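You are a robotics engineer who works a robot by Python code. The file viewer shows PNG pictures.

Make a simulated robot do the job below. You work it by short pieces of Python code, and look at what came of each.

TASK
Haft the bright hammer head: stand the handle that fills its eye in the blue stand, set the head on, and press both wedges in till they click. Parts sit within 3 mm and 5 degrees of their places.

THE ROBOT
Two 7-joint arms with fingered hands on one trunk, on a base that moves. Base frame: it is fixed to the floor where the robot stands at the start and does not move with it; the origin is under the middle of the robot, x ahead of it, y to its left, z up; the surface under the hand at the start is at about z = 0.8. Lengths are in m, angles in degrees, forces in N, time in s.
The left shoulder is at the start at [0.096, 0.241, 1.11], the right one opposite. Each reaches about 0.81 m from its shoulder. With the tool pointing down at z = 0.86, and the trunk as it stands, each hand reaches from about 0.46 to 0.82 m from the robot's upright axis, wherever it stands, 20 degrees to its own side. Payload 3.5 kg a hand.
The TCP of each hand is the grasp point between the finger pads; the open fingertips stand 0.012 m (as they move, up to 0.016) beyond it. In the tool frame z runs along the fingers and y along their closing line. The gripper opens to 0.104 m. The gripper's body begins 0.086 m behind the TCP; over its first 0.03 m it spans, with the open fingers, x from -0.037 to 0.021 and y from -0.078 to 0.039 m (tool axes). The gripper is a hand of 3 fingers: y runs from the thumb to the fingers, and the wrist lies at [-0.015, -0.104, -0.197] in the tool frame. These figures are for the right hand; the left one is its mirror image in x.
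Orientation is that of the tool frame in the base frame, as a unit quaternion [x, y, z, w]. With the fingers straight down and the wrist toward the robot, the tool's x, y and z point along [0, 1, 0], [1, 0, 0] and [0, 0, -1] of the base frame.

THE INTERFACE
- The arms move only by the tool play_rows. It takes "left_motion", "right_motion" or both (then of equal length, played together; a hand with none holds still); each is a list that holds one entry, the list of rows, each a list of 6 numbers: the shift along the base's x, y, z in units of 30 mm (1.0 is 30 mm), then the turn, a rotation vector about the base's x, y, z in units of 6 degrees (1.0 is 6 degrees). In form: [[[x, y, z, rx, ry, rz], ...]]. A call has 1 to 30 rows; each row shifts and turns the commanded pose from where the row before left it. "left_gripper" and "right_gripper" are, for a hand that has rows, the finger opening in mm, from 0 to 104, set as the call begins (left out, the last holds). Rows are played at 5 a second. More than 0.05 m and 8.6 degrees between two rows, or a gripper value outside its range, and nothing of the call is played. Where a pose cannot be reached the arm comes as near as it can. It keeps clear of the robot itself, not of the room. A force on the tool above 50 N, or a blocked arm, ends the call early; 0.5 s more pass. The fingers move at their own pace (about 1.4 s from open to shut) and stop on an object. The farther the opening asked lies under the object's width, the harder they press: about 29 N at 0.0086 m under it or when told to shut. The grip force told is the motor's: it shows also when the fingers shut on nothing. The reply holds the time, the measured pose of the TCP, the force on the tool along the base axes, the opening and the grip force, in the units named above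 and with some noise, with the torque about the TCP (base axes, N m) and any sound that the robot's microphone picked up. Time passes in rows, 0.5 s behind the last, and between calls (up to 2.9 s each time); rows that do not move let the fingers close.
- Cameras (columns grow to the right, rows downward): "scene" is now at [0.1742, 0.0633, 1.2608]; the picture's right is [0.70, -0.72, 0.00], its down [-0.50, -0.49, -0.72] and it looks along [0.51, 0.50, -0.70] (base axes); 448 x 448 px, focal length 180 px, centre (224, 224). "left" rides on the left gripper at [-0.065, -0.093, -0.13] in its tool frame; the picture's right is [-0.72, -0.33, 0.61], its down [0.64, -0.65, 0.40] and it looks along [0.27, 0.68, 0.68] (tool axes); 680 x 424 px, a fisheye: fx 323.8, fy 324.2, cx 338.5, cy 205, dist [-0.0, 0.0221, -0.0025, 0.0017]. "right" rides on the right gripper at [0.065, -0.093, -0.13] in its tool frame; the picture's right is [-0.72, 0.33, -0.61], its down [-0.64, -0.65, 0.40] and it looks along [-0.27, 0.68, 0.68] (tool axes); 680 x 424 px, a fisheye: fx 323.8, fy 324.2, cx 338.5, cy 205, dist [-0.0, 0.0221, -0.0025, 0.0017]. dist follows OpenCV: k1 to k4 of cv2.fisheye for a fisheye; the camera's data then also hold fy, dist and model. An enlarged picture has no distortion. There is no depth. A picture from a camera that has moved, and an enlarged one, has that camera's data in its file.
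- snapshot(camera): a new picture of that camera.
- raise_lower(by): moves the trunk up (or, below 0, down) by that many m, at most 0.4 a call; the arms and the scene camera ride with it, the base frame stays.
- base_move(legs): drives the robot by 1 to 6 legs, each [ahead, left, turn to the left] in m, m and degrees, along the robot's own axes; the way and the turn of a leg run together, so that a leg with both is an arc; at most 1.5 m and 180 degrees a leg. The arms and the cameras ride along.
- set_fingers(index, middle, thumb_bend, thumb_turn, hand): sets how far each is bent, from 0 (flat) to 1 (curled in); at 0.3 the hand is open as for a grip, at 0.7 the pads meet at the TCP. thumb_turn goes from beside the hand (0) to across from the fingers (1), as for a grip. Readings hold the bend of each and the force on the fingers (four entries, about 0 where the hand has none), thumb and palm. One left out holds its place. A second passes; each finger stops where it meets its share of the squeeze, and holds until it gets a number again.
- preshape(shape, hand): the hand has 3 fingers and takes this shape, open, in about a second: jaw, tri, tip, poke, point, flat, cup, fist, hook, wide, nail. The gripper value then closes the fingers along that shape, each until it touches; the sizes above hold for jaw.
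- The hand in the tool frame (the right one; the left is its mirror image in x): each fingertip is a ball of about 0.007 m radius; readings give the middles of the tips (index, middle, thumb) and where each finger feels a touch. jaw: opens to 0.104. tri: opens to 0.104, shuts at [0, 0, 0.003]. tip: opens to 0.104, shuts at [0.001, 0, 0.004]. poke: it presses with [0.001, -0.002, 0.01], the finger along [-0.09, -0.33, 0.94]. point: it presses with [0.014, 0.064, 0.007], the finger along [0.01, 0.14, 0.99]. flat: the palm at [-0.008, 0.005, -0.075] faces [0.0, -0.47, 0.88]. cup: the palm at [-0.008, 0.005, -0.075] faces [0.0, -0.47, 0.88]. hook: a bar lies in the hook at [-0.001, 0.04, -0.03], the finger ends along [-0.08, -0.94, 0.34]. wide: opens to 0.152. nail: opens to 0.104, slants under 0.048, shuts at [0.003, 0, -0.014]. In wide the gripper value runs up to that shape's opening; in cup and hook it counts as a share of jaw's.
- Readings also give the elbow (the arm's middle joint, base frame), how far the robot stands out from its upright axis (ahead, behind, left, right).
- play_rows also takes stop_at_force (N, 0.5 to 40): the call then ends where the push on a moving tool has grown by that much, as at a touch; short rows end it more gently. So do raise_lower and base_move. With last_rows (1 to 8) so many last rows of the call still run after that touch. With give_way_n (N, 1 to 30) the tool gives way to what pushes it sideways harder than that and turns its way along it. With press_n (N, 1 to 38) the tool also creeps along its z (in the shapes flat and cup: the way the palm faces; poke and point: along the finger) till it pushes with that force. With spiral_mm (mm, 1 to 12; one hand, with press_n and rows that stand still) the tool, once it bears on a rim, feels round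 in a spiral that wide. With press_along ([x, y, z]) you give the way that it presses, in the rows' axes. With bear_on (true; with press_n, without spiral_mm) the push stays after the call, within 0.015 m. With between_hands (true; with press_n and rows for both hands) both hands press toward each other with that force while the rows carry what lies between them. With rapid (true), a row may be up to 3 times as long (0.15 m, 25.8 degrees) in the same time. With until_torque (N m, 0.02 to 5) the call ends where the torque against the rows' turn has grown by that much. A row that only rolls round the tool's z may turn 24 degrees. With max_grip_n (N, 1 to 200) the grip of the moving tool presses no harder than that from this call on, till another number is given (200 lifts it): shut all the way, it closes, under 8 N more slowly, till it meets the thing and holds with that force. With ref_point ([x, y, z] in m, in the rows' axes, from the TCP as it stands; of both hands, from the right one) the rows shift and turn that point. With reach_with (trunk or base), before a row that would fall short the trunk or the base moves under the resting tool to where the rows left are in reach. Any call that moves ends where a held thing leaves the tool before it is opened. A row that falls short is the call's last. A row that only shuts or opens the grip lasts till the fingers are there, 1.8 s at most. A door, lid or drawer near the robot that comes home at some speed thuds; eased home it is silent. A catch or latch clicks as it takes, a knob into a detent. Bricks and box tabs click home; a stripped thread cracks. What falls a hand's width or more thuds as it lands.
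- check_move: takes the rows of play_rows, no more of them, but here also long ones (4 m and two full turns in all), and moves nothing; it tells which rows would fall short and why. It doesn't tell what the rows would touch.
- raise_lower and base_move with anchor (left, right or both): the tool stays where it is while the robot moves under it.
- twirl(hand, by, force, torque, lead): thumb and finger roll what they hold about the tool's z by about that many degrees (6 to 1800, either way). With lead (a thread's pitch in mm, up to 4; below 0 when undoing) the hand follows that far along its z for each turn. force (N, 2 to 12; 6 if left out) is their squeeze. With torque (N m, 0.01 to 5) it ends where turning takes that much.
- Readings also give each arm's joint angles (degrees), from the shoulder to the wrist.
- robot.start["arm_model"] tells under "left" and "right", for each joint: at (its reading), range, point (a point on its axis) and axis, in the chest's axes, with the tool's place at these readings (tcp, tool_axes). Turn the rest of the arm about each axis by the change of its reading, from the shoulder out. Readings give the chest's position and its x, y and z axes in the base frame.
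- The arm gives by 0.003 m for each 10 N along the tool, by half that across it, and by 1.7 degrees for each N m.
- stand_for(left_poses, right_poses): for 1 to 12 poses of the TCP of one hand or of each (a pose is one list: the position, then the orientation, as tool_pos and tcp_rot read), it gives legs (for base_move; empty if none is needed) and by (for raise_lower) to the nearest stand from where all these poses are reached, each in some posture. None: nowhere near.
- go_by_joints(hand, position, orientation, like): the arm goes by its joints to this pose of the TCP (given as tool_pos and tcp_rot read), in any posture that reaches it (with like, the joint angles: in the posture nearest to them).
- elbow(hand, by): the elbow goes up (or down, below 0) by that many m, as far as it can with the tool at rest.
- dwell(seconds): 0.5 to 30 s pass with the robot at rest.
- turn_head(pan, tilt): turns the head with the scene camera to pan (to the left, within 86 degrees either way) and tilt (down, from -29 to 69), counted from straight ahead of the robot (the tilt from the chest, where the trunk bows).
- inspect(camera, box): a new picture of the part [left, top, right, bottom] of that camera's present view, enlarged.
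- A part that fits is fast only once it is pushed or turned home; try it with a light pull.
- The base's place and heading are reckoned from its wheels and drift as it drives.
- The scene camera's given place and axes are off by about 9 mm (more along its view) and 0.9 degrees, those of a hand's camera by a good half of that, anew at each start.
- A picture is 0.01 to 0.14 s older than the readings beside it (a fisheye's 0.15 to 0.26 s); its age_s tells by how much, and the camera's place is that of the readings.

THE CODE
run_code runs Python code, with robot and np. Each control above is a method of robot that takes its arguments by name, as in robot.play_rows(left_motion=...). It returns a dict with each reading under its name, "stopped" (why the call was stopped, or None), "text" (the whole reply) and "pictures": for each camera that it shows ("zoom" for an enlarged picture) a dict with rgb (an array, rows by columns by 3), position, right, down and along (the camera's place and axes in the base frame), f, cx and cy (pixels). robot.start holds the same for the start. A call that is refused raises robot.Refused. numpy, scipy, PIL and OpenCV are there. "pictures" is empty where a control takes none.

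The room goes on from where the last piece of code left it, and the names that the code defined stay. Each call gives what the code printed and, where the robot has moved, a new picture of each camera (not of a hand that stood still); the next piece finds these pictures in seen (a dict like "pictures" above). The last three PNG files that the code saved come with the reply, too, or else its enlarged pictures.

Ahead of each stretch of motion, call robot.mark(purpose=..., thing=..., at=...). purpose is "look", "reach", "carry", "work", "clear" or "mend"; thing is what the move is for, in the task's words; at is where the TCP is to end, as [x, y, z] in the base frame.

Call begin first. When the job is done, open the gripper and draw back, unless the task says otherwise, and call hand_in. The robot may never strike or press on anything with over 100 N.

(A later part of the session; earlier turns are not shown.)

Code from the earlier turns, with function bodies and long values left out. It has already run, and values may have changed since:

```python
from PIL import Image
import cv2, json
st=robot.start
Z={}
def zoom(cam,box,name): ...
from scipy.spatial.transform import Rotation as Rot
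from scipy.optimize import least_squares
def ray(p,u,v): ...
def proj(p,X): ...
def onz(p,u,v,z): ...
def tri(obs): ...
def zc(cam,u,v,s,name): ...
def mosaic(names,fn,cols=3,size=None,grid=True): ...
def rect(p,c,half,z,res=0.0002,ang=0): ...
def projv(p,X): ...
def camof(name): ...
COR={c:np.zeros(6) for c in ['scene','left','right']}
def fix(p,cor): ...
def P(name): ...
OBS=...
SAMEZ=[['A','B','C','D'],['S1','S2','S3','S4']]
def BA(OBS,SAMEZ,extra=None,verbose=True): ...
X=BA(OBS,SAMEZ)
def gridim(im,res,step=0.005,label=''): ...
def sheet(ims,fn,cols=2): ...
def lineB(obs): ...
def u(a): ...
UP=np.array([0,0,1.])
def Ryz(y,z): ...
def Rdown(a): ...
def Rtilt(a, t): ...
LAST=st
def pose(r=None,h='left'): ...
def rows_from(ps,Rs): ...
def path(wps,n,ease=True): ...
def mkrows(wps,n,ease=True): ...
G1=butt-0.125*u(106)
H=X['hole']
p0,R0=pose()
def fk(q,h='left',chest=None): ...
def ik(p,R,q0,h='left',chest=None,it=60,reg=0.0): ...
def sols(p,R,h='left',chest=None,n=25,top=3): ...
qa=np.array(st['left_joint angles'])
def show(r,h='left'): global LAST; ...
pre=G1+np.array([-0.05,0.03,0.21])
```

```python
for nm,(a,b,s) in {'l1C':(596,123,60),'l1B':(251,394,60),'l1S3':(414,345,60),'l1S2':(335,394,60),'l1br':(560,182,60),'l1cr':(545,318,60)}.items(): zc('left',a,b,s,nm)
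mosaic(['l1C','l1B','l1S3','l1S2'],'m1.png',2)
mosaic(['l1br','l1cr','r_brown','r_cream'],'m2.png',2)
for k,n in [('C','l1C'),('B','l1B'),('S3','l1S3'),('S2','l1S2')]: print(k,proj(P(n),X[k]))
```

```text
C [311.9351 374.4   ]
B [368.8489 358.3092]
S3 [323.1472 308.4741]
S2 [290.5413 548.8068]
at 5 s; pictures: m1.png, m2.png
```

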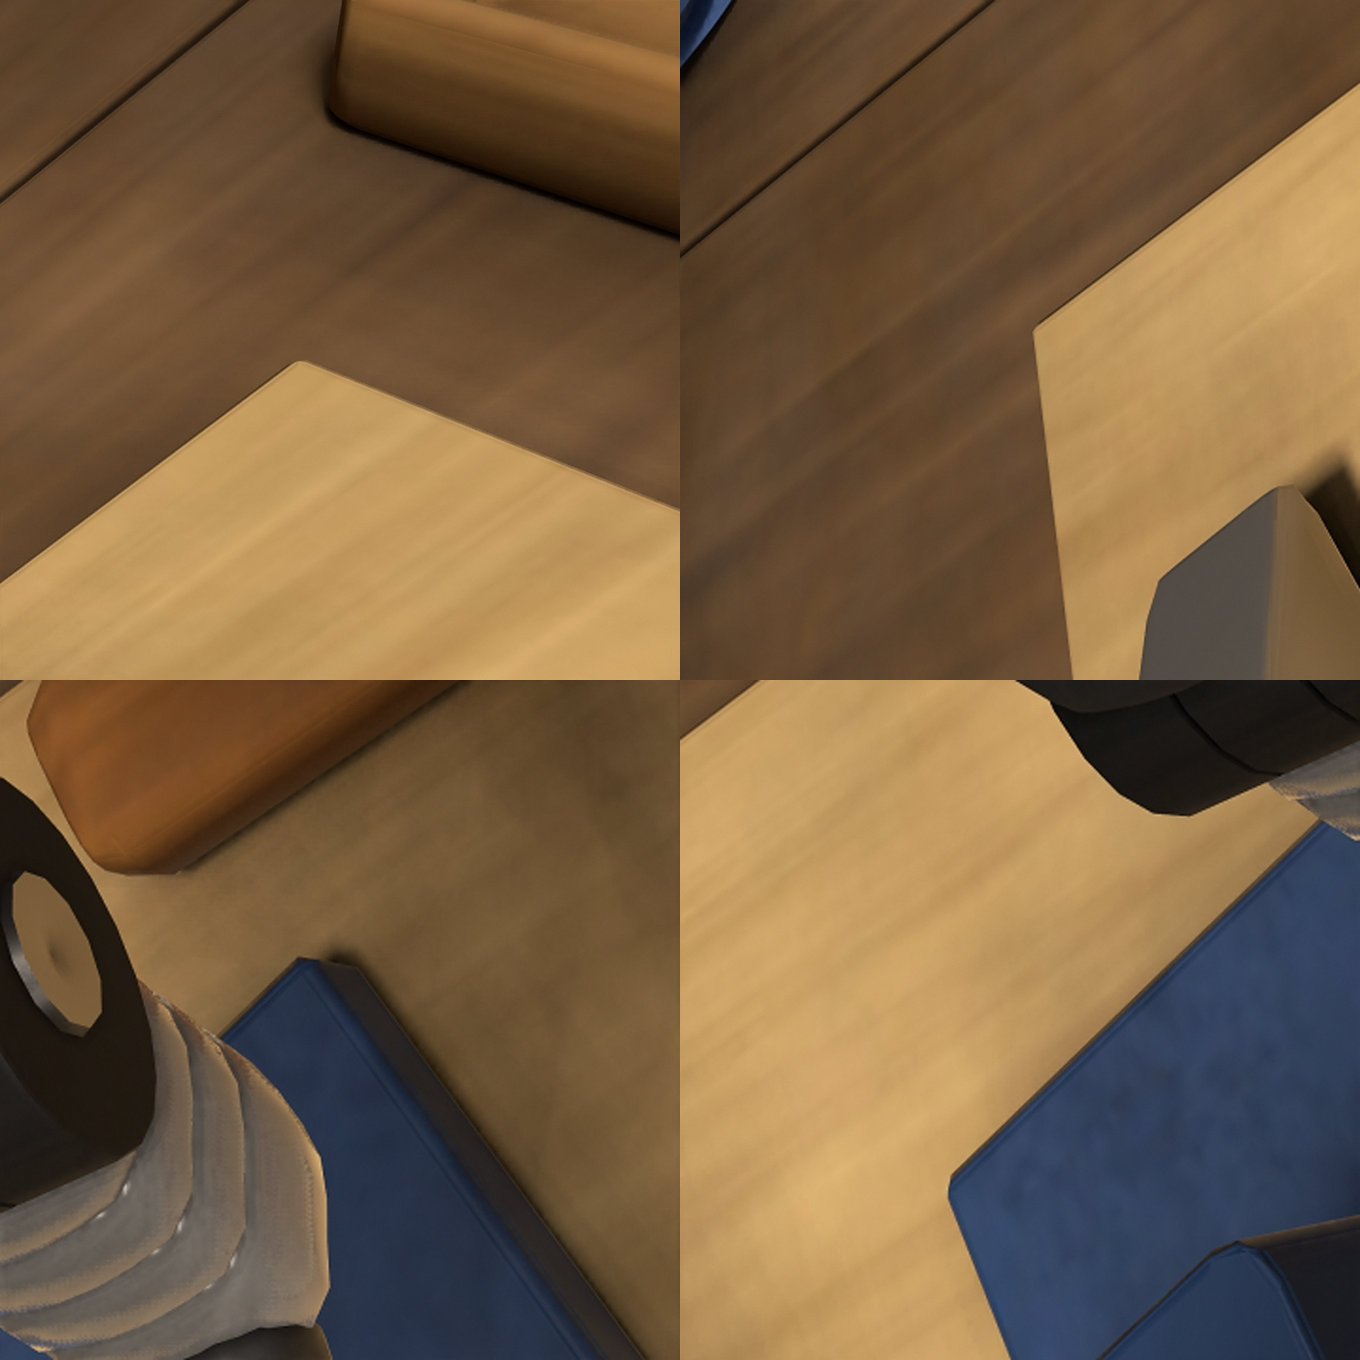

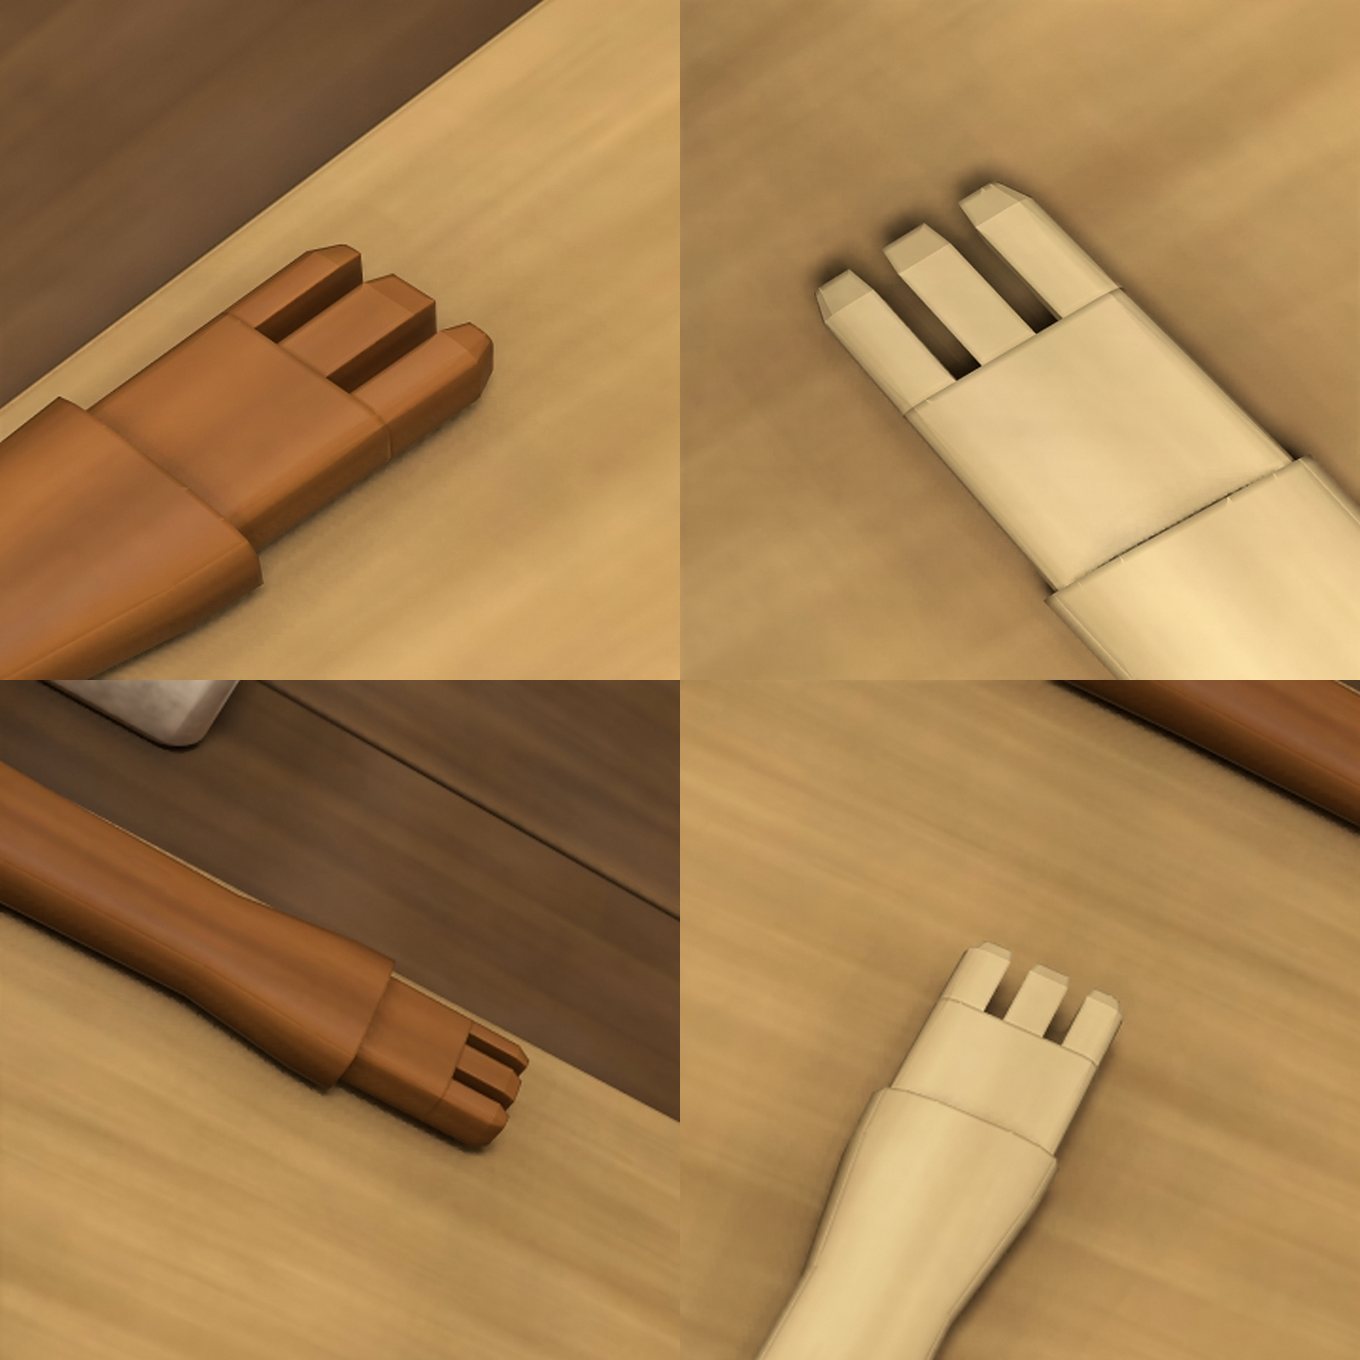

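```python
OBS['C'].append(('l1C',300,360));OBS['B'].append(('l1B',353,330))
OBS['S3'].append(('l1S3',302,277));OBS['S2'].append(('l1S2',269,504))
OBS['b1']=[('l1br',255,329),('r_brown',469,354)]
OBS['b2']=[('l1br',351,392),('r_brown',452,398)]
OBS['c1']=[('l1cr',276,380),('r_cream',305,330),('l_ends',197,506)]
OBS['c2']=[('l1cr',380,319),('r_cream',381,365)]
OBS['c1']=OBS['c1'][:2]
X=BA(OBS,SAMEZ)
zoom('left',[370,150,590,370],'l1h')
res=0.0004
ims=[gridim(rect(P(n),[0.73,0.22],0.16,X['C'][2]+0.011,res,16)[250:550].copy() if False else rect(P(n),[0.73,0.22],0.16,X['C'][2]+0.011,res,16),res,0.01,label=n)[300:500] for n in ['r_bh','l_bh','l1h']]
Image.fromarray(cv2.resize(np.vstack(ims),None,fx=2,fy=2,interpolation=cv2.INTER_CUBIC)).save('m1.png')
```

```text
scene [-2.5948  8.0745  1.8327] [ 0.3506  0.0909 -1.093 ]
left [1.5141 0.6873 3.4412] [-0.2866 -0.1234  0.1241]
right [ 0.5762 -6.7548 -6.9841] [0.8261 0.1386 0.0298]
A [0.2353 0.517  0.8171] [0.6, 0.5]
B [0.636  0.6418 0.8172] [0.1, 1.0, 0.1, 1.1]
C [0.8241 0.03   0.8174] [0.3, 1.0, 0.1, 1.0]
D [ 0.4237 -0.0929  0.8172] [0.3, 0.3, 0.1]
S1 [0.4701 0.4014 0.8322] [2.0, 0.9, 1.2]
S2 [0.604  0.4656 0.832 ] [0.4, 0.7, 0.4, 0.7]
S3 [0.6688 0.3326 0.832 ] [0.8, 0.2, 1.0, 0.2]
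S4 [0.5351 0.2675 0.8321] [0.2, 0.8, 0.7]
hole [0.5692 0.367  0.9131] [0.1, 0.1, 0.2]
eye [0.5447 0.5407 0.8564] [0.4, 0.3, 0.2]
b1 [0.7737 0.1187 0.8373] [0.1, 0.1]
b2 [0.7594 0.1147 0.8382] [0.1, 0.1]
c1 [0.6368 0.1938 0.8396] [0.0, 0.0]
c2 [0.6411 0.1802 0.8389] [0.1, 0.1]
l1h {'position': array([0.6051, 0.1798, 1.175 ]), 'right': array([-0.1174, -0.7828, -0.6111]), 'down': array([-0.8036,  0.4365, -0.4046]), 'along': array([ 0.5835,  0.4435, -0.6803]), 'f': 688.1, 'cx': -68.1, 'cy': 168.8, 'age_s': 0.228, 'rgb': (680, 680, 3)}
at 5 s; pictures: l1h.png, m1.png
```

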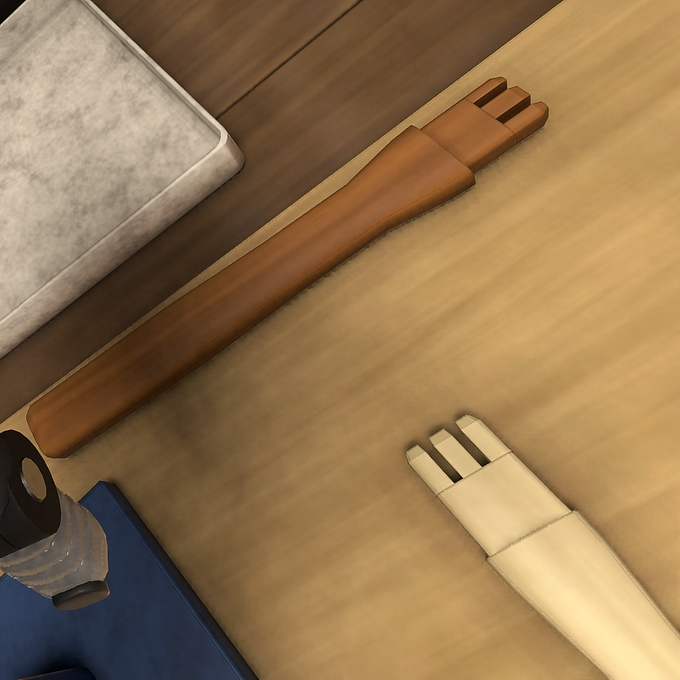

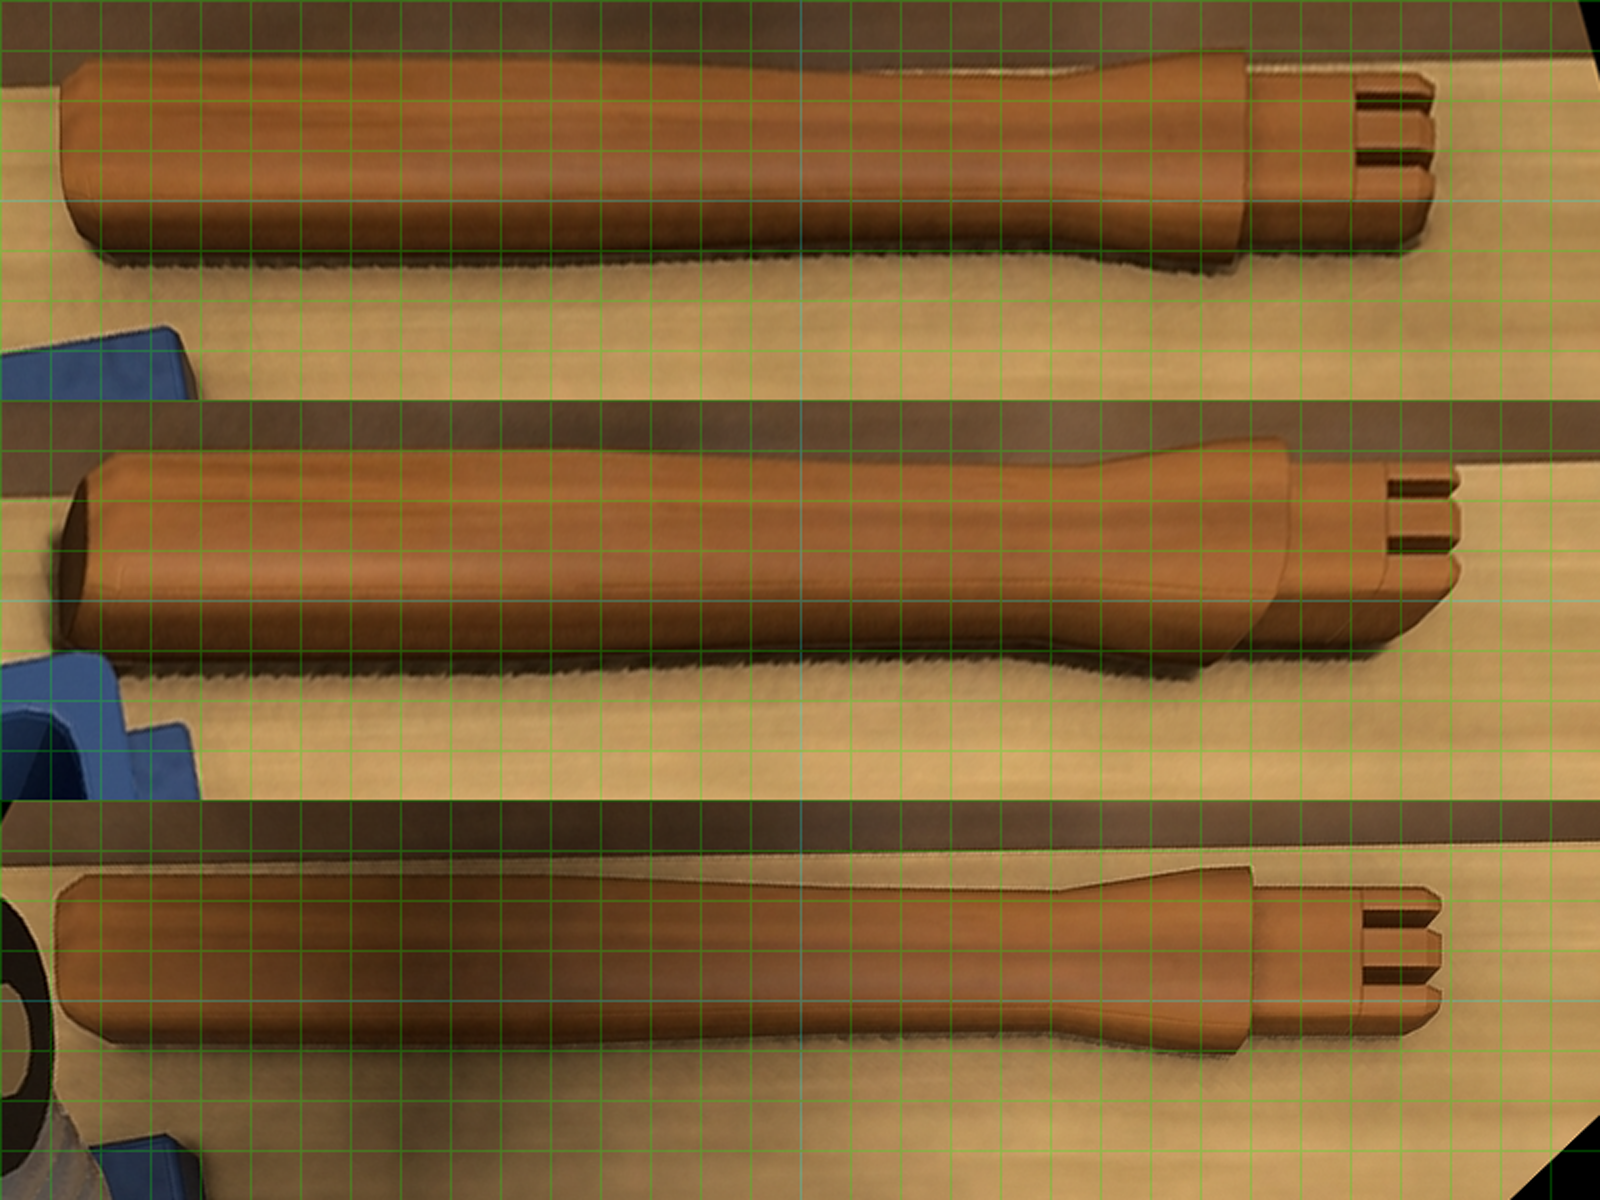

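```python
hc=np.array([0.73,0.22,0])+0.0082*u(16)
butt=hc+0.148*u(106)
G1=butt-0.125*u(106);G1[2]=0.8335
print(G1)
def go(wps,n,h='left',ease=True,start=None,hold=0,**kw):
    rows=mkrows([start or pose(h=h)]+wps,n,ease)+[[0.]*6]*hold
    return show(robot.play_rows(**{h+'_motion':[rows]},**kw),h)
def chk(wps,n,h='left',start=None):
    rows=rows_from(*path([start or pose(h=h)]+wps,n,False))
    print(robot.check_move(**{h+'_motion':[rows]})['text'])
robot.mark(purpose='reach',thing='brown handle',at=[float(a) for a in G1])
r=go([(G1+0.09*UP,Rdown(16)),(G1+0.03*UP,Rdown(16))],10,left_gripper=56)
```

```text
[0.7315 0.2444 0.8335]
rows 10 max step mm 23.6 deg 0.1
stopped None
time_s 7.1
left_tool_pos [0.7303, 0.2457, 0.8626]
left_tcp_rot [0.6, 0.8, 0.002, 0.001]
left_contact_force [-0.2, 0.2, 0.8]
left_ft_torque [0.02, -0.01, -0.03]
left_finger_gap 0.0546
left_grasp_force 0.0
left_finger forces [0.0, 0.1, 0.1, 0.0, 0.0, 0.0]
left_fingertips [[-0.0057, 0.0347, 0.0038], [0.0111, 0.0347, 0.0042], [0.0007, -0.0347, 0.0036]]
left_joint angles [91.8, 27.0, -79.4, 59.6, 49.6, -66.4, 54.2]
left_elbow [0.376, 0.3498, 1.0649]
chest position [0.0763, 0.0001, 1.1142]
at 7 s; pictures: scene, left
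```

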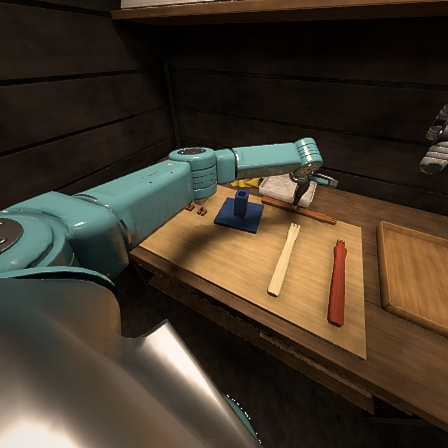

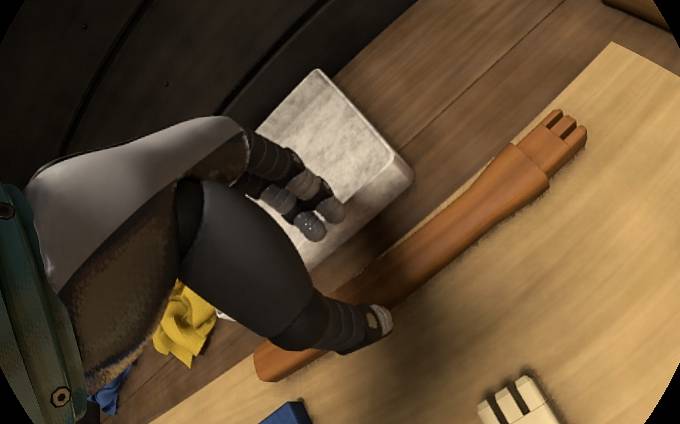

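```python
for nm,(a,b,s) in {'l2C':(612,43,50),'l2S3':(292,399,50),'l2br':(560,130,70),'l2cr':(510,389,70),'l2f':(320,260,200)}.items(): zc('left',a,b,s,nm)
mosaic(['l2C','l2S3','l2br','l2cr'],'m1.png',2)
Image.fromarray(Z['l2f']['rgb']).save('m2.png')
for k,n in [('C','l2C'),('S3','l2S3'),('b1','l2br'),('b2','l2br'),('c1','l2cr'),('c2','l2cr')]: print(k,proj(P(n),X[k]))
p,R=pose()
for t in LAST['left_fingertips']: print(proj(P('l2f'),p+R.apply(t)))
```

```text
C [265.4997 322.6876]
S3 [235.0103 331.1934]
b1 [144.1565 312.815 ]
b2 [288.3425 386.5949]
c1 [252.1607 614.666 ]
c2 [455.7701 517.5379]
[390.1512 184.8545]
[331.7061 238.2834]
[505.5763 529.7379]
at 7 s; pictures: m1.png, m2.png
```

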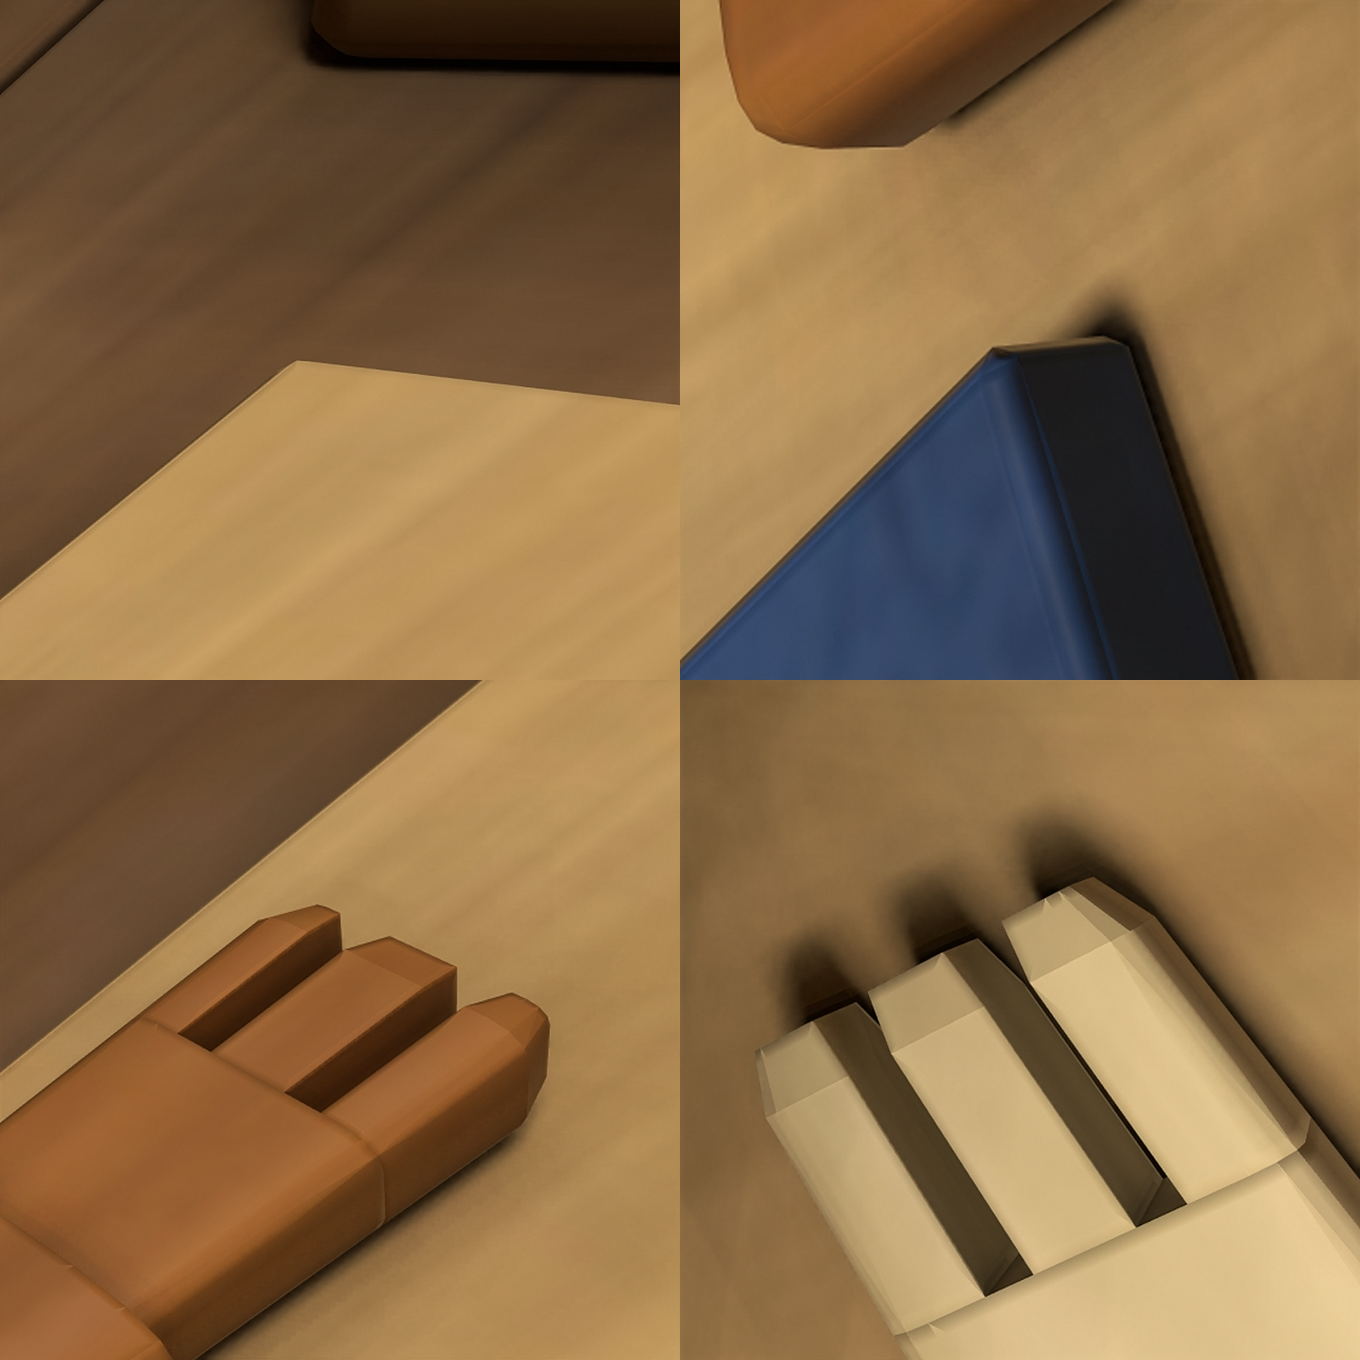

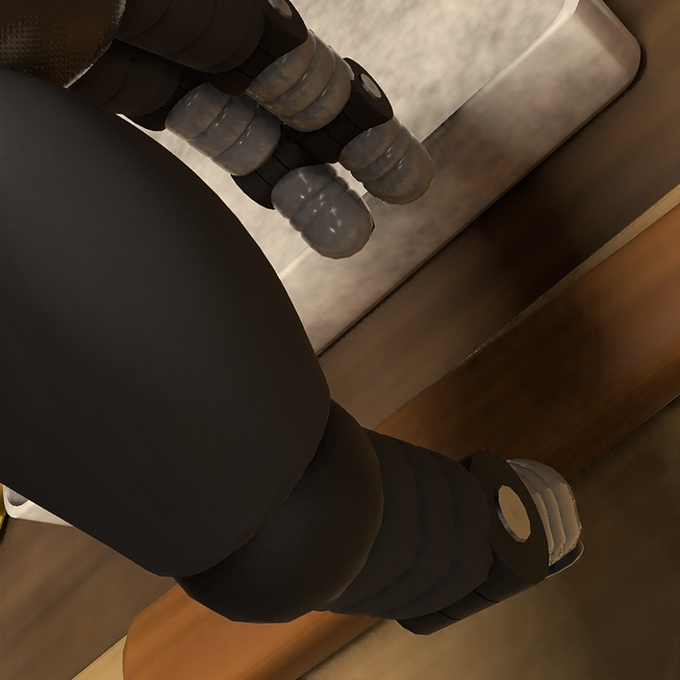

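```python
OBS['C'].append(('l2C',297,360));OBS['S3'].append(('l2S3',316,349))
OBS['b1'].append(('l2br',179,352));OBS['b2'].append(('l2br',321,432))
OBS['c1'].append(('l2cr',306,616));OBS['c2'].append(('l2cr',507,524))
X=BA(OBS,SAMEZ)
p,R=pose()
for t in LAST['left_fingertips']: print(proj(P('l2f'),p+R.apply(t)))
for n in ['l_head','l1C','l2C','l2f','l2cr']: print(n,Z[n]['position'],Z[n]['f'],Z[n]['age_s'],Z[n]['along'])
print(p+R.apply([-0.065,-0.093,-0.13]))
```

```text
scene [-3.9968 14.0202 -3.5289] [ 0.0727 -0.0951 -1.0561]
left [1.8418 2.728  2.0498] [-0.7275  0.4873  0.1255]
right [ 1.8025 -2.8205 -7.9104] [ 0.4768 -0.1606 -0.2681]
A [0.2266 0.5173 0.8102] [0.8, 0.8]
B [0.6292 0.6416 0.8102] [0.2, 1.7, 0.2, 2.1]
C [0.8196 0.026  0.8102] [0.1, 1.2, 0.3, 1.8, 1.0]
D [ 0.4177 -0.0999  0.8104] [0.2, 0.9, 0.5]
S1 [0.4636 0.4004 0.8252] [1.8, 0.7, 1.1]
S2 [0.5978 0.465  0.825 ] [0.6, 0.6, 0.7, 1.9]
S3 [0.6633 0.3308 0.8247] [0.9, 0.4, 0.9, 1.4, 1.5]
S4 [0.5295 0.2652 0.825 ] [0.3, 0.9, 0.6]
hole [0.5642 0.3659 0.9065] [0.1, 0.2, 0.2]
eye [0.5381 0.5403 0.8499] [0.3, 0.3, 0.1]
b1 [0.7713 0.115  0.8273] [0.7, 0.4, 0.7]
b2 [0.7566 0.1111 0.8285] [0.9, 0.4, 1.0]
c1 [0.6315 0.1911 0.8328] [0.5, 0.3, 0.1]
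c2 [0.6357 0.1772 0.8325] [0.5, 0.4, 0.1]
[378.1616 166.669 ]
[320.1452 220.0105]
[491.7027 503.6272]
l_head [0.2292 0.4018 1.2902] 1694.9 0.243 [ 0.6831  0.2691 -0.6788]
l1C [0.6051 0.1798 1.175 ] 1620.9 0.228 [ 0.5835  0.4435 -0.6803]
l2C [0.6591 0.1564 0.9934] 1418.5 0.232 [ 0.5819  0.4503 -0.6772]
l2f [0.6591 0.1564 0.9934] 978.8 0.232 [ 0.5819  0.4503 -0.6772]
l2cr [0.6591 0.1564 0.9934] 1627.8 0.232 [ 0.5819  0.4503 -0.6772]
[0.6587 0.157  0.9921]
at 7 s; pictures: none, as the robot has not moved
```

```python
def vkey(p): return tuple(np.round(np.concatenate([p['position'],p['along']]),4))
VC={}
FS={'scene':0.,'left':0.,'right':0.}
def fix2(p,cor,vc,fs):
    q=fix(p,cor+vc);q['f']=p['f']*(1+fs)
    if 'fy' in p: q['fy']=p['fy']*(1+fs)
    return q
def P(name):
    p=Z[name];c=camof(name);return fix2(p,COR[c],VC.get(vkey(p),np.zeros(6)),FS[c])
def BA2(OBS,SAMEZ,sp=0.0005,sr=0.12,sf=1e-5,extra=None,verbose=True,spx=1.5):
    names=list(OBS);cams=['scene','left','right']
    views=[];vn={}
    for k in names:
        for n,_,_ in OBS[k]:
            kk=vkey(Z[n])
            if kk not in views: views.append(kk);vn[kk]=n
    nv=len(views)
    X0=np.array([tri([(P(n),a,b) for n,a,b in OBS[k]])[0] for k in names])
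    x0=np.concatenate([COR[c] for c in cams]+[np.zeros(3)]+[VC.get(v,np.zeros(6)) for v in views]+[X0.ravel()])
    sig={'scene':np.array([.005,.005,.008,*np.radians([.55]*3)]),'left':np.array([.003,.003,.004,*np.radians([.3]*3)]),'right':np.array([.003,.003,.004,*np.radians([.3]*3)])}
    sv=np.array([sp]*3+[np.radians(sr)]*3)
    vi={n:views.index(vkey(Z[n])) for k in names for n,_,_ in OBS[k]}
    R0={v:(lambda U,_,Vt:U@Vt)(*np.linalg.svd(np.stack([Z[vn[v]][a] for a in ('right','down','along')],1))) for v in views}
    ob=[(i,vi[n],cams.index(camof(n)),(a-Z[n]['cx'])/Z[n]['f'],(b-Z[n]['cy'])/Z[n]['f'],Z[n]['f']) for i,k in enumerate(names) for n,a,b in OBS[k]]
    ob=np.array(ob);oi=ob[:,0].astype(int);ov=ob[:,1].astype(int);oc=ob[:,2].astype(int)
    vc_=np.array([cams.index(camof(vn[v])) for v in views]);Rs=np.array([R0[v] for v in views]);ps=np.array([v[:3] for v in views])
    def f(x,show=False):
        cor=x[:18].reshape(3,6);fs=x[18:21];vc=x[21:21+6*nv].reshape(nv,6);Xs=x[21+6*nv:].reshape(-1,3);Xd=dict(zip(names,Xs))
        tot=cor[vc_]+vc;R=Rs@Rot.from_rotvec(tot[:,3:]).as_matrix();o=ps+np.einsum('vij,vj->vi',Rs,tot[:,:3])
        d=np.stack([ob[:,3]/(1+fs[oc]),ob[:,4]/(1+fs[oc]),np.ones(len(ob))],1);d=np.einsum('nij,nj->ni',R[ov],d);d/=np.linalg.norm(d,axis=1)[:,None]
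        w=Xs[oi]-o[ov];ev=w-d*(w*d).sum(1)[:,None]
        s=np.hypot(0.00025,spx*np.linalg.norm(w,axis=1)/ob[:,5]*0.5)
        r=list((ev/s[:,None]).ravel())
        if show:
            for i,k in enumerate(names): print(k,Xs[i],(1000*np.linalg.norm(ev[oi==i],axis=1)).round(1))
        for g in SAMEZ:
            z=np.array([Xd[k][2] for k in g]);r+=list((z-z.mean())/0.0003)
        for i,c in enumerate(cams): r+=list(cor[i]/sig[c])
        r+=list(fs/sf)+list((vc/sv).ravel())
        if extra: r+=list(extra(Xd,dict(zip(cams,cor))))
        return np.array(r)
    s=least_squares(f,x0,loss='soft_l1',f_scale=2.5,x_scale=0.003)
    for i,c in enumerate(cams):
        COR[c]=s.x[6*i:6*i+6];FS[c]=s.x[18+i]
        if verbose: print(c,(COR[c][:3]*1000).round(1),np.degrees(COR[c][3:]).round(2),round(FS[c],4))
    for j,v in enumerate(views):
        VC[v]=s.x[21+6*j:27+6*j]
        if verbose: print('  view',vn[v],(VC[v][:3]*1000).round(1),np.degrees(VC[v][3:]).round(2))
    if verbose>1: f(s.x,True)
    print('cost',s.cost)
    return dict(zip(names,s.x[21+6*nv:].reshape(-1,3)))
X=BA2(OBS,SAMEZ,sp=1e-5,sr=1e-3,sf=0.01,verbose=1);print(X['hole'],X['C'])
X=BA2(OBS,SAMEZ,verbose=2)
for t in LAST['left_fingertips']: print(proj(P('l2f'),p+R.apply(t)))
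zc('left',322,218,60,'l2t');Image.fromarray(Z['l2t']['rgb']).save('m1.png')
for t in LAST['left_fingertips']: print(proj(P('l2t'),p+R.apply(t)))
```

```text
scene [-4.2 17.  -8.3] [ 0.07 -0.02 -1.17] 0.001
left [3.9 0.9 0.9] [-0.96  0.51 -0.06] -0.0044
right [  3.1   0.2 -10.4] [ 0.52  0.05 -0.37] -0.0006
  view sA [-0.  0. -0.] [ 0. -0. -0.]
  view lA [-0. -0. -0.] [ 0. -0.  0.]
  view rB [ 0.  0. -0.] [ 0.  0. -0.]
  view l1B [0. 0. 0.] [-0.  0. -0.]
  view l2C [-0. -0. -0.] [ 0. -0. -0.]
cost 116.4207594538726
[0.563  0.3634 0.9059] [0.8211 0.0217 0.8091]
scene [-3.1 12.6 -2.2] [ 0.15  0.2  -0.84] -0.0
left [ 3.8 -0.9  1.6] [-0.45  0.19  0.27] 0.0
right [ 1.8 -2.7 -7.3] [0.41 0.17 0.  ] -0.0
  view sA [-0.   0.1 -0. ] [ 0.01  0.01 -0.03]
  view lA [-0.2  0.2 -0.2] [ 0.02 -0.    0.15]
  view rB [ 0.  -0.1 -0.1] [0.06 0.03 0.  ]
  view l1B [1.2 0.5 1.7] [-0.14  0.18 -0.12]
  view l2C [-0.7 -0.8 -1. ] [ 0.04 -0.13  0.02]
A [0.2316 0.5161 0.8118] [0.4 0.2]
B [0.6345 0.6385 0.8119] [0.2 0.1 0.5 0.2]
C [0.8225 0.0228 0.8118] [0.2 0.3 0.1 0.3 0. ]
D [ 0.419  -0.1001  0.8119] [0.1 0.3 0.1]
S1 [0.4668 0.3973 0.8273] [0.8 1.8 1.9]
S2 [0.6023 0.462  0.827 ] [0.2 0.9 0.5 0.2]
S3 [0.6669 0.3279 0.8269] [0.7 0.3 1.1 0.3 0.3]
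S4 [0.5326 0.2629 0.8272] [0.2 0.7 0.7]
hole [0.5673 0.3628 0.9089] [0.1 0.4 0.1]
eye [0.5434 0.5379 0.8514] [0.  0.2 0. ]
b1 [0.7739 0.1123 0.8297] [0.1 0.1 0.1]
b2 [0.7596 0.1084 0.8302] [0.3 0.1 0.2]
c1 [0.635  0.1887 0.8338] [0.1 0.1 0.1]
c2 [0.6392 0.1749 0.8332] [0.1 0.2 0.1]
cost 44.01871670956328
[379.365  194.6569]
[322.0929 247.1987]
[491.0691 535.7582]
[399.6799 364.1155]
[251.2512 500.2851]
[ 689.1771 1248.1282]
at 7 s; pictures: m1.png
```

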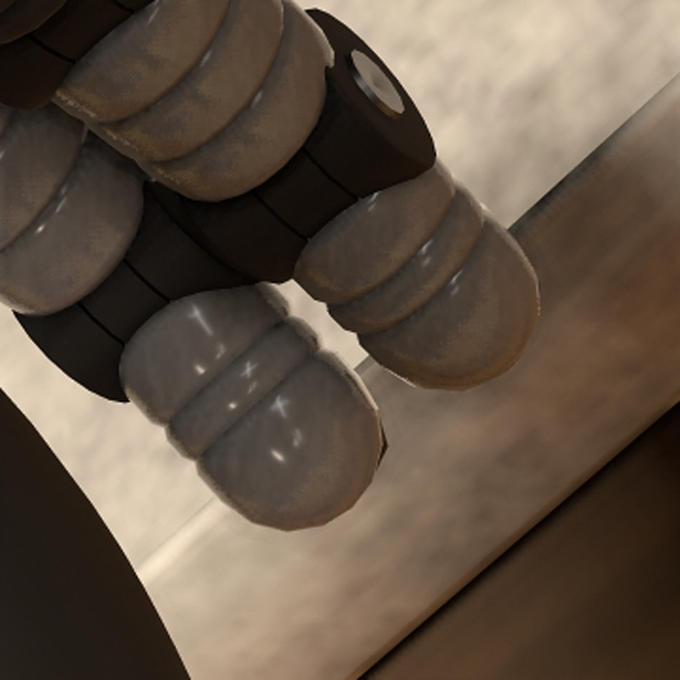

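```python
r=show(robot.dwell(seconds=0.5))
for nm,(a,b,s) in {'l3C':(612,43,50),'l3S3':(292,399,50),'l3br':(560,130,70),'l3cr':(510,389,70),'l3t':(322,218,60)}.items(): zc('left',a,b,s,nm)
print(Z['l3C']['position'],Z['l3C']['along'],Z['l3C']['right'],Z['l2C']['position'],Z['l2C']['along'],Z['l2C']['right'])
def track(n1,n2,a,b,w=40,s=70):
    A=cv2.cvtColor(Z[n1]['rgb'],cv2.COLOR_RGB2GRAY).astype(np.float32);B=cv2.cvtColor(Z[n2]['rgb'],cv2.COLOR_RGB2GRAY).astype(np.float32)
    a=int(a);b=int(b);T=A[b-w:b+w+1,a-w:a+w+1];l=max(a-w-s,0);t=max(b-w-s,0);S=B[t:b+w+s+1,l:a+w+s+1]
    m=cv2.matchTemplate(S,T,cv2.TM_CCOEFF_NORMED);_,v,_,loc=cv2.minMaxLoc(m)
    return l+loc[0]+w,t+loc[1]+w,round(v,3)
for k in OBS:
    for n,a,b in OBS[k]:
        if n.startswith('l2'): print(k,(a,b),track(n,'l3'+n[2:],a,b))
```

```text
stopped None
time_s 7.6
left_tool_pos [0.7303, 0.2457, 0.8629]
left_tcp_rot [0.6, 0.8, 0.002, 0.001]
left_contact_force [0.2, -0.2, 0.4]
left_ft_torque [0.0, 0.01, 0.04]
left_finger_gap 0.0546
left_grasp_force 0.0
left_finger forces [0.0, 0.0, 0.0, 0.0, 0.0, 0.0]
left_fingertips [[-0.0057, 0.0347, 0.0038], [0.0111, 0.0347, 0.0042], [0.0007, -0.0347, 0.0036]]
left_joint angles [91.8, 27.0, -79.4, 59.6, 49.6, -66.4, 54.3]
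left_elbow [0.376, 0.3498, 1.0649]
chest position [0.0762, 0.0001, 1.1142]
[0.6589 0.1564 0.9937] [ 0.5825  0.4502 -0.6768] [-0.1103 -0.7812 -0.6145] [0.6591 0.1564 0.9934] [ 0.5819  0.4503 -0.6772] [-0.1104 -0.7814 -0.6143]
C (297, 360) (298, 323, 0.997)
S3 (316, 349) (260, 358, 0.999)
b1 (179, 352) (165, 323, 0.994)
b2 (321, 432) (308, 403, 0.998)
c1 (306, 616) (284, 635, 0.994)
c2 (507, 524) (490, 541, 0.994)
at 8 s; pictures: scene, 059_zoom.png, 060_zoom.png, 061_zoom.png
```

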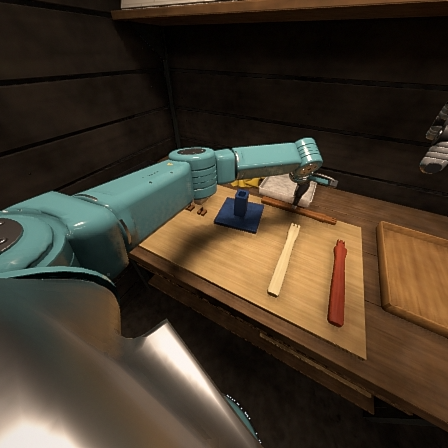

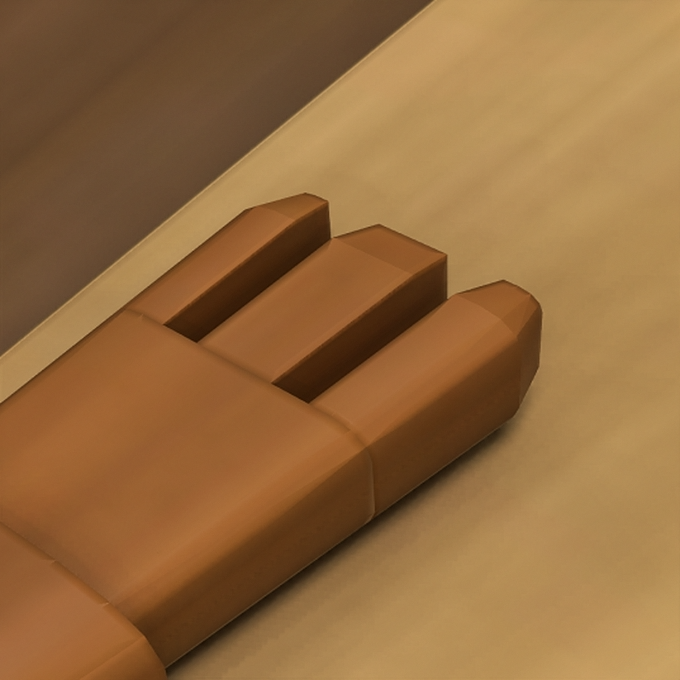

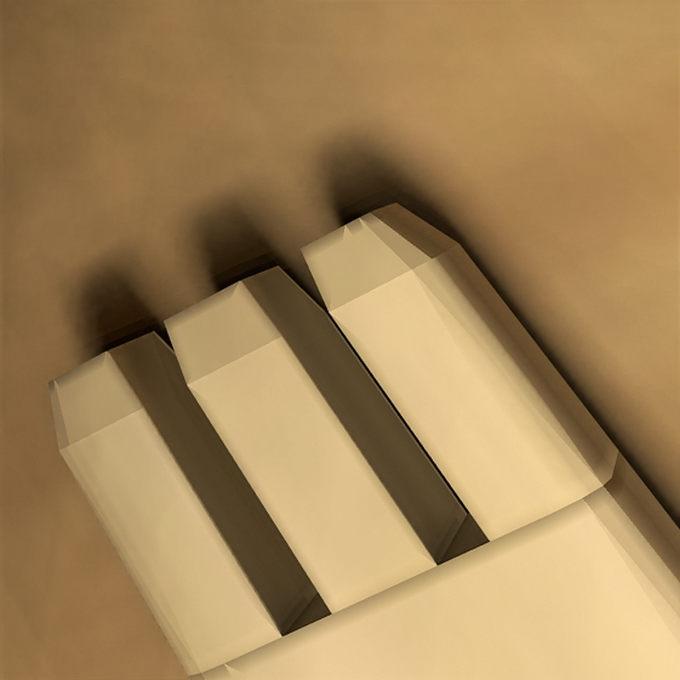

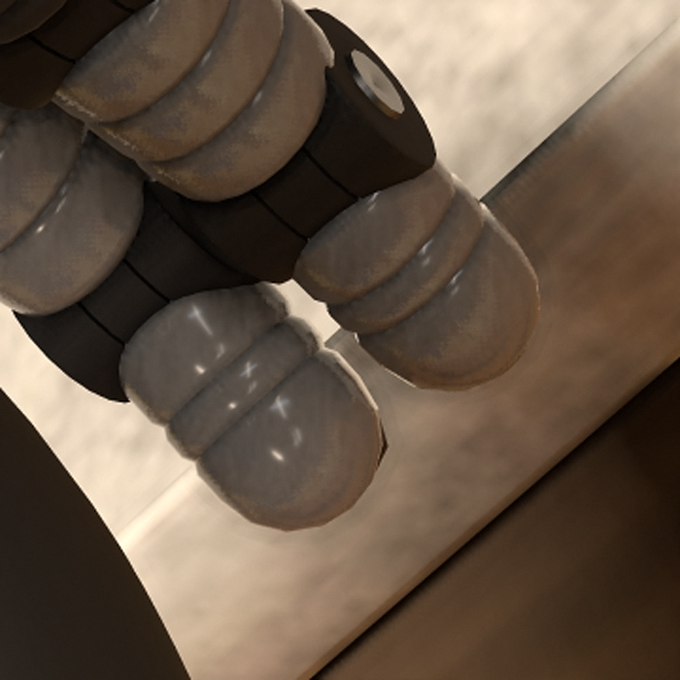

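```python
for k in OBS:
    OBS[k]=[((('l3'+n[2:],)+track(n,'l3'+n[2:],a,b)[:2]) if n.startswith('l2') else (n,a,b)) for n,a,b in OBS[k]]
OBS['S1']=[('l_stand',381,589),('r_stand',215,488),('s_head',195,294)]
del OBS['S1'];SAMEZ=[['A','B','C','D'],['S2','S3','S4']]
def camR(p):
    U,_,Vt=np.linalg.svd(np.stack([p['right'],p['down'],p['along']],1));return U@Vt
MOUNT=[]
def addmount(r,p):
    t,R=pose(r);M=(R.inv().apply(p['position']-t),R.inv()*Rot.from_matrix(camR(p)));MOUNT.append(M)
    print('mount',M[0],M[1].as_matrix().T.ravel())
addmount(st,st['pictures']['left']);addmount(LAST,Z['l3C'])
LOOSE={vkey(Z['l1C'])}
import inspect as _i
TIPS=[]  # (zoom name,u,v,tip in tool frame)
def mount(): return np.mean([m[0] for m in MOUNT],0),Rot.concatenate([m[1] for m in MOUNT]).mean().as_matrix()
def toolcam(name,cor=None):
    t,R=mount();q=dict(Z[name]);q['position']=t;q['right'],q['down'],q['along']=R.T
    return fix(q,COR['left'] if cor is None else cor)
def extra(Xd,cor):
    r=[]
    for n,a,b,t in TIPS:
        o,d=ray(toolcam(n,cor['left']),a,b);w=np.array(t)-o;r+=list((w-d*(w@d))/0.0012)
    return r
def BA3(OBS,SAMEZ,sp=0.0004,sr=0.08,extra=None,verbose=2,spx=1.5):
    names=list(OBS);cams=['scene','left','right']
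    views=[];vn={}
    for k in names:
        for n,_,_ in OBS[k]:
            kk=vkey(Z[n])
            if kk not in views: views.append(kk);vn[kk]=n
    nv=len(views)
    X0=np.array([tri([(P(n),a,b) for n,a,b in OBS[k]])[0] for k in names])
    x0=np.concatenate([COR[c] for c in cams]+[VC.get(v,np.zeros(6)) for v in views]+[X0.ravel()])
    sig={'scene':np.array([.005,.005,.008,*np.radians([.55]*3)]),'left':np.array([.003,.003,.004,*np.radians([.35]*3)]),'right':np.array([.003,.003,.004,*np.radians([.35]*3)])}
    sv=np.array([[sp]*3+[np.radians(sr)]*3 if v not in LOOSE else [0.005]*3+[np.radians(.7)]*3 for v in views])
    ob=np.array([(i,views.index(vkey(Z[n])),(a-Z[n]['cx'])/Z[n]['f'],(b-Z[n]['cy'])/Z[n]['f'],Z[n]['f']) for i,k in enumerate(names) for n,a,b in OBS[k]])
    oi=ob[:,0].astype(int);ov=ob[:,1].astype(int)
    vc_=np.array([cams.index(camof(vn[v])) for v in views]);Rs=np.array([camR(Z[vn[v]]) for v in views]);ps=np.array([v[:3] for v in views])
    def f(x,show=False):
        cor=x[:18].reshape(3,6);vc=x[18:18+6*nv].reshape(nv,6);Xs=x[18+6*nv:].reshape(-1,3);Xd=dict(zip(names,Xs))
        tot=cor[vc_]+vc;R=Rs@Rot.from_rotvec(tot[:,3:]).as_matrix();o=ps+np.einsum('vij,vj->vi',Rs,tot[:,:3])
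        d=np.stack([ob[:,2],ob[:,3],np.ones(len(ob))],1);d=np.einsum('nij,nj->ni',R[ov],d);d/=np.linalg.norm(d,axis=1)[:,None]
        w=Xs[oi]-o[ov];ev=w-d*(w*d).sum(1)[:,None]
        s=np.hypot(0.00025,spx*np.linalg.norm(w,axis=1)/ob[:,4]*0.5)
        r=list((ev/s[:,None]).ravel())
        if show:
            for i,k in enumerate(names): print(k,Xs[i],(1000*np.linalg.norm(ev[oi==i],axis=1)).round(1))
        for g in SAMEZ:
            z=np.array([Xd[k][2] for k in g]);r+=list((z-z.mean())/0.0003)
        for i,c in enumerate(cams): r+=list(cor[i]/sig[c])
        r+=list((vc/sv).ravel())
        if extra:
            e=extra(Xd,dict(zip(cams,cor)));r+=list(e)
            if show: print('extra',np.round(e,1))
        return np.array(r)
    s=least_squares(f,x0,loss='soft_l1',f_scale=2.5,x_scale=0.003)
    for i,c in enumerate(cams):
        COR[c]=s.x[6*i:6*i+6];FS[c]=0
        if verbose: print(c,(COR[c][:3]*1000).round(1),np.degrees(COR[c][3:]).round(2))
    for j,v in enumerate(views):
        VC[v]=s.x[18+6*j:24+6*j]
        if verbose: print('  view',vn[v],(VC[v][:3]*1000).round(1),np.degrees(VC[v][3:]).round(2))
    if verbose>1: f(s.x,True)
    print('cost',s.cost)
    return dict(zip(names,s.x[18+6*nv:].reshape(-1,3)))
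X=BA3(OBS,SAMEZ,verbose=1);print(X['hole'],X['C'],X['b1'])
for t in LAST['left_fingertips']: print(proj(toolcam('l3t'),t))
TIPS+=[('l3t',455,303,LAST['left_fingertips'][0]),('l3t',298,443,LAST['left_fingertips'][1])]
X=BA3(OBS,SAMEZ,extra=extra)
```

```text
mount [-0.0644 -0.0931 -0.1322] [-0.7215 -0.3256  0.611   0.6388 -0.6536  0.4059  0.2672  0.6832  0.6796]
mount [-0.0656 -0.093  -0.1313] [-0.7195 -0.3273  0.6125  0.6404 -0.6538  0.403   0.2685  0.6823  0.68  ]
scene [-3.3  7.8  1.7] [ 0.2   0.29 -0.82]
left [ 2.9 -1.1  3.4] [-0.24 -0.04  0.42]
right [ 0.6 -5.9 -6.6] [0.52 0.23 0.15]
  view sA [-0.  0.  0.] [ 0.    0.01 -0.01]
  view lA [-0.  -0.1 -0. ] [0.03 0.01 0.04]
  view rB [ 0.  -0.1 -0.1] [0.02 0.01 0.01]
  view l1B [-0.   0.4  0.7] [-0.21  0.27 -0.21]
  view l3C [0.1 0.1 0. ] [-0.03 -0.01 -0.01]
cost 15.738080052309883
[0.5687 0.364  0.913 ] [0.822  0.0266 0.8166] [0.7736 0.1154 0.8349]
[414.9325 363.4997]
[264.4762 501.867 ]
[ 713.7963 1260.3895]
scene [-7.5  6.7  1.6] [ 0.17  0.26 -0.78]
left [0.3 2.7 2.5] [-0.26  0.02  0.46]
right [-1.8 -6.7 -9.3] [0.46 0.15 0.16]
  view sA [-0.  0.  0.] [ 0.    0.01 -0.01]
  view lA [ 0.  -0.2 -0.1] [0.05 0.03 0.03]
  view rB [-0.  -0.1 -0.1] [0.02 0.01 0.01]
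  view l1B [-0.  -0.   1.1] [-0.26  0.26 -0.17]
  view l3C [0.1 0.1 0.1] [-0.04 -0.02 -0.01]
A [0.2335 0.52   0.8174] [0.3 0.2]
B [0.6336 0.641  0.8175] [0.  0.  0.5 0.1]
C [0.8181 0.0301 0.8175] [0.2 0.1 0.1 0.1 0.1]
D [ 0.4183 -0.0909  0.8174] [0.1 0.7 0. ]
S2 [0.6014 0.4658 0.8319] [0.2 0.7 0.3 0.1]
S3 [0.6651 0.3327 0.832 ] [0.6 0.4 0.9 0.2 0. ]
S4 [0.5315 0.2685 0.8321] [0.2 0.6 1. ]
hole [0.5659 0.3674 0.9135] [0.2 0.3 0.1]
eye [0.5426 0.5412 0.8565] [0.1 0.4 0.1]
b1 [0.77   0.1188 0.8357] [0.1 0.1 0.1]
b2 [0.756  0.1149 0.836 ] [0.2 0.1 0.1]
c1 [0.6331 0.1946 0.839 ] [0. 0. 0.]
c2 [0.6372 0.1809 0.8385] [0.1 0.1 0. ]
extra [ 0.7 -0.2 -0.1  0.4 -0.3  0.1]
cost 18.475278252655006
at 8 s; pictures: none, as the robot has not moved
```

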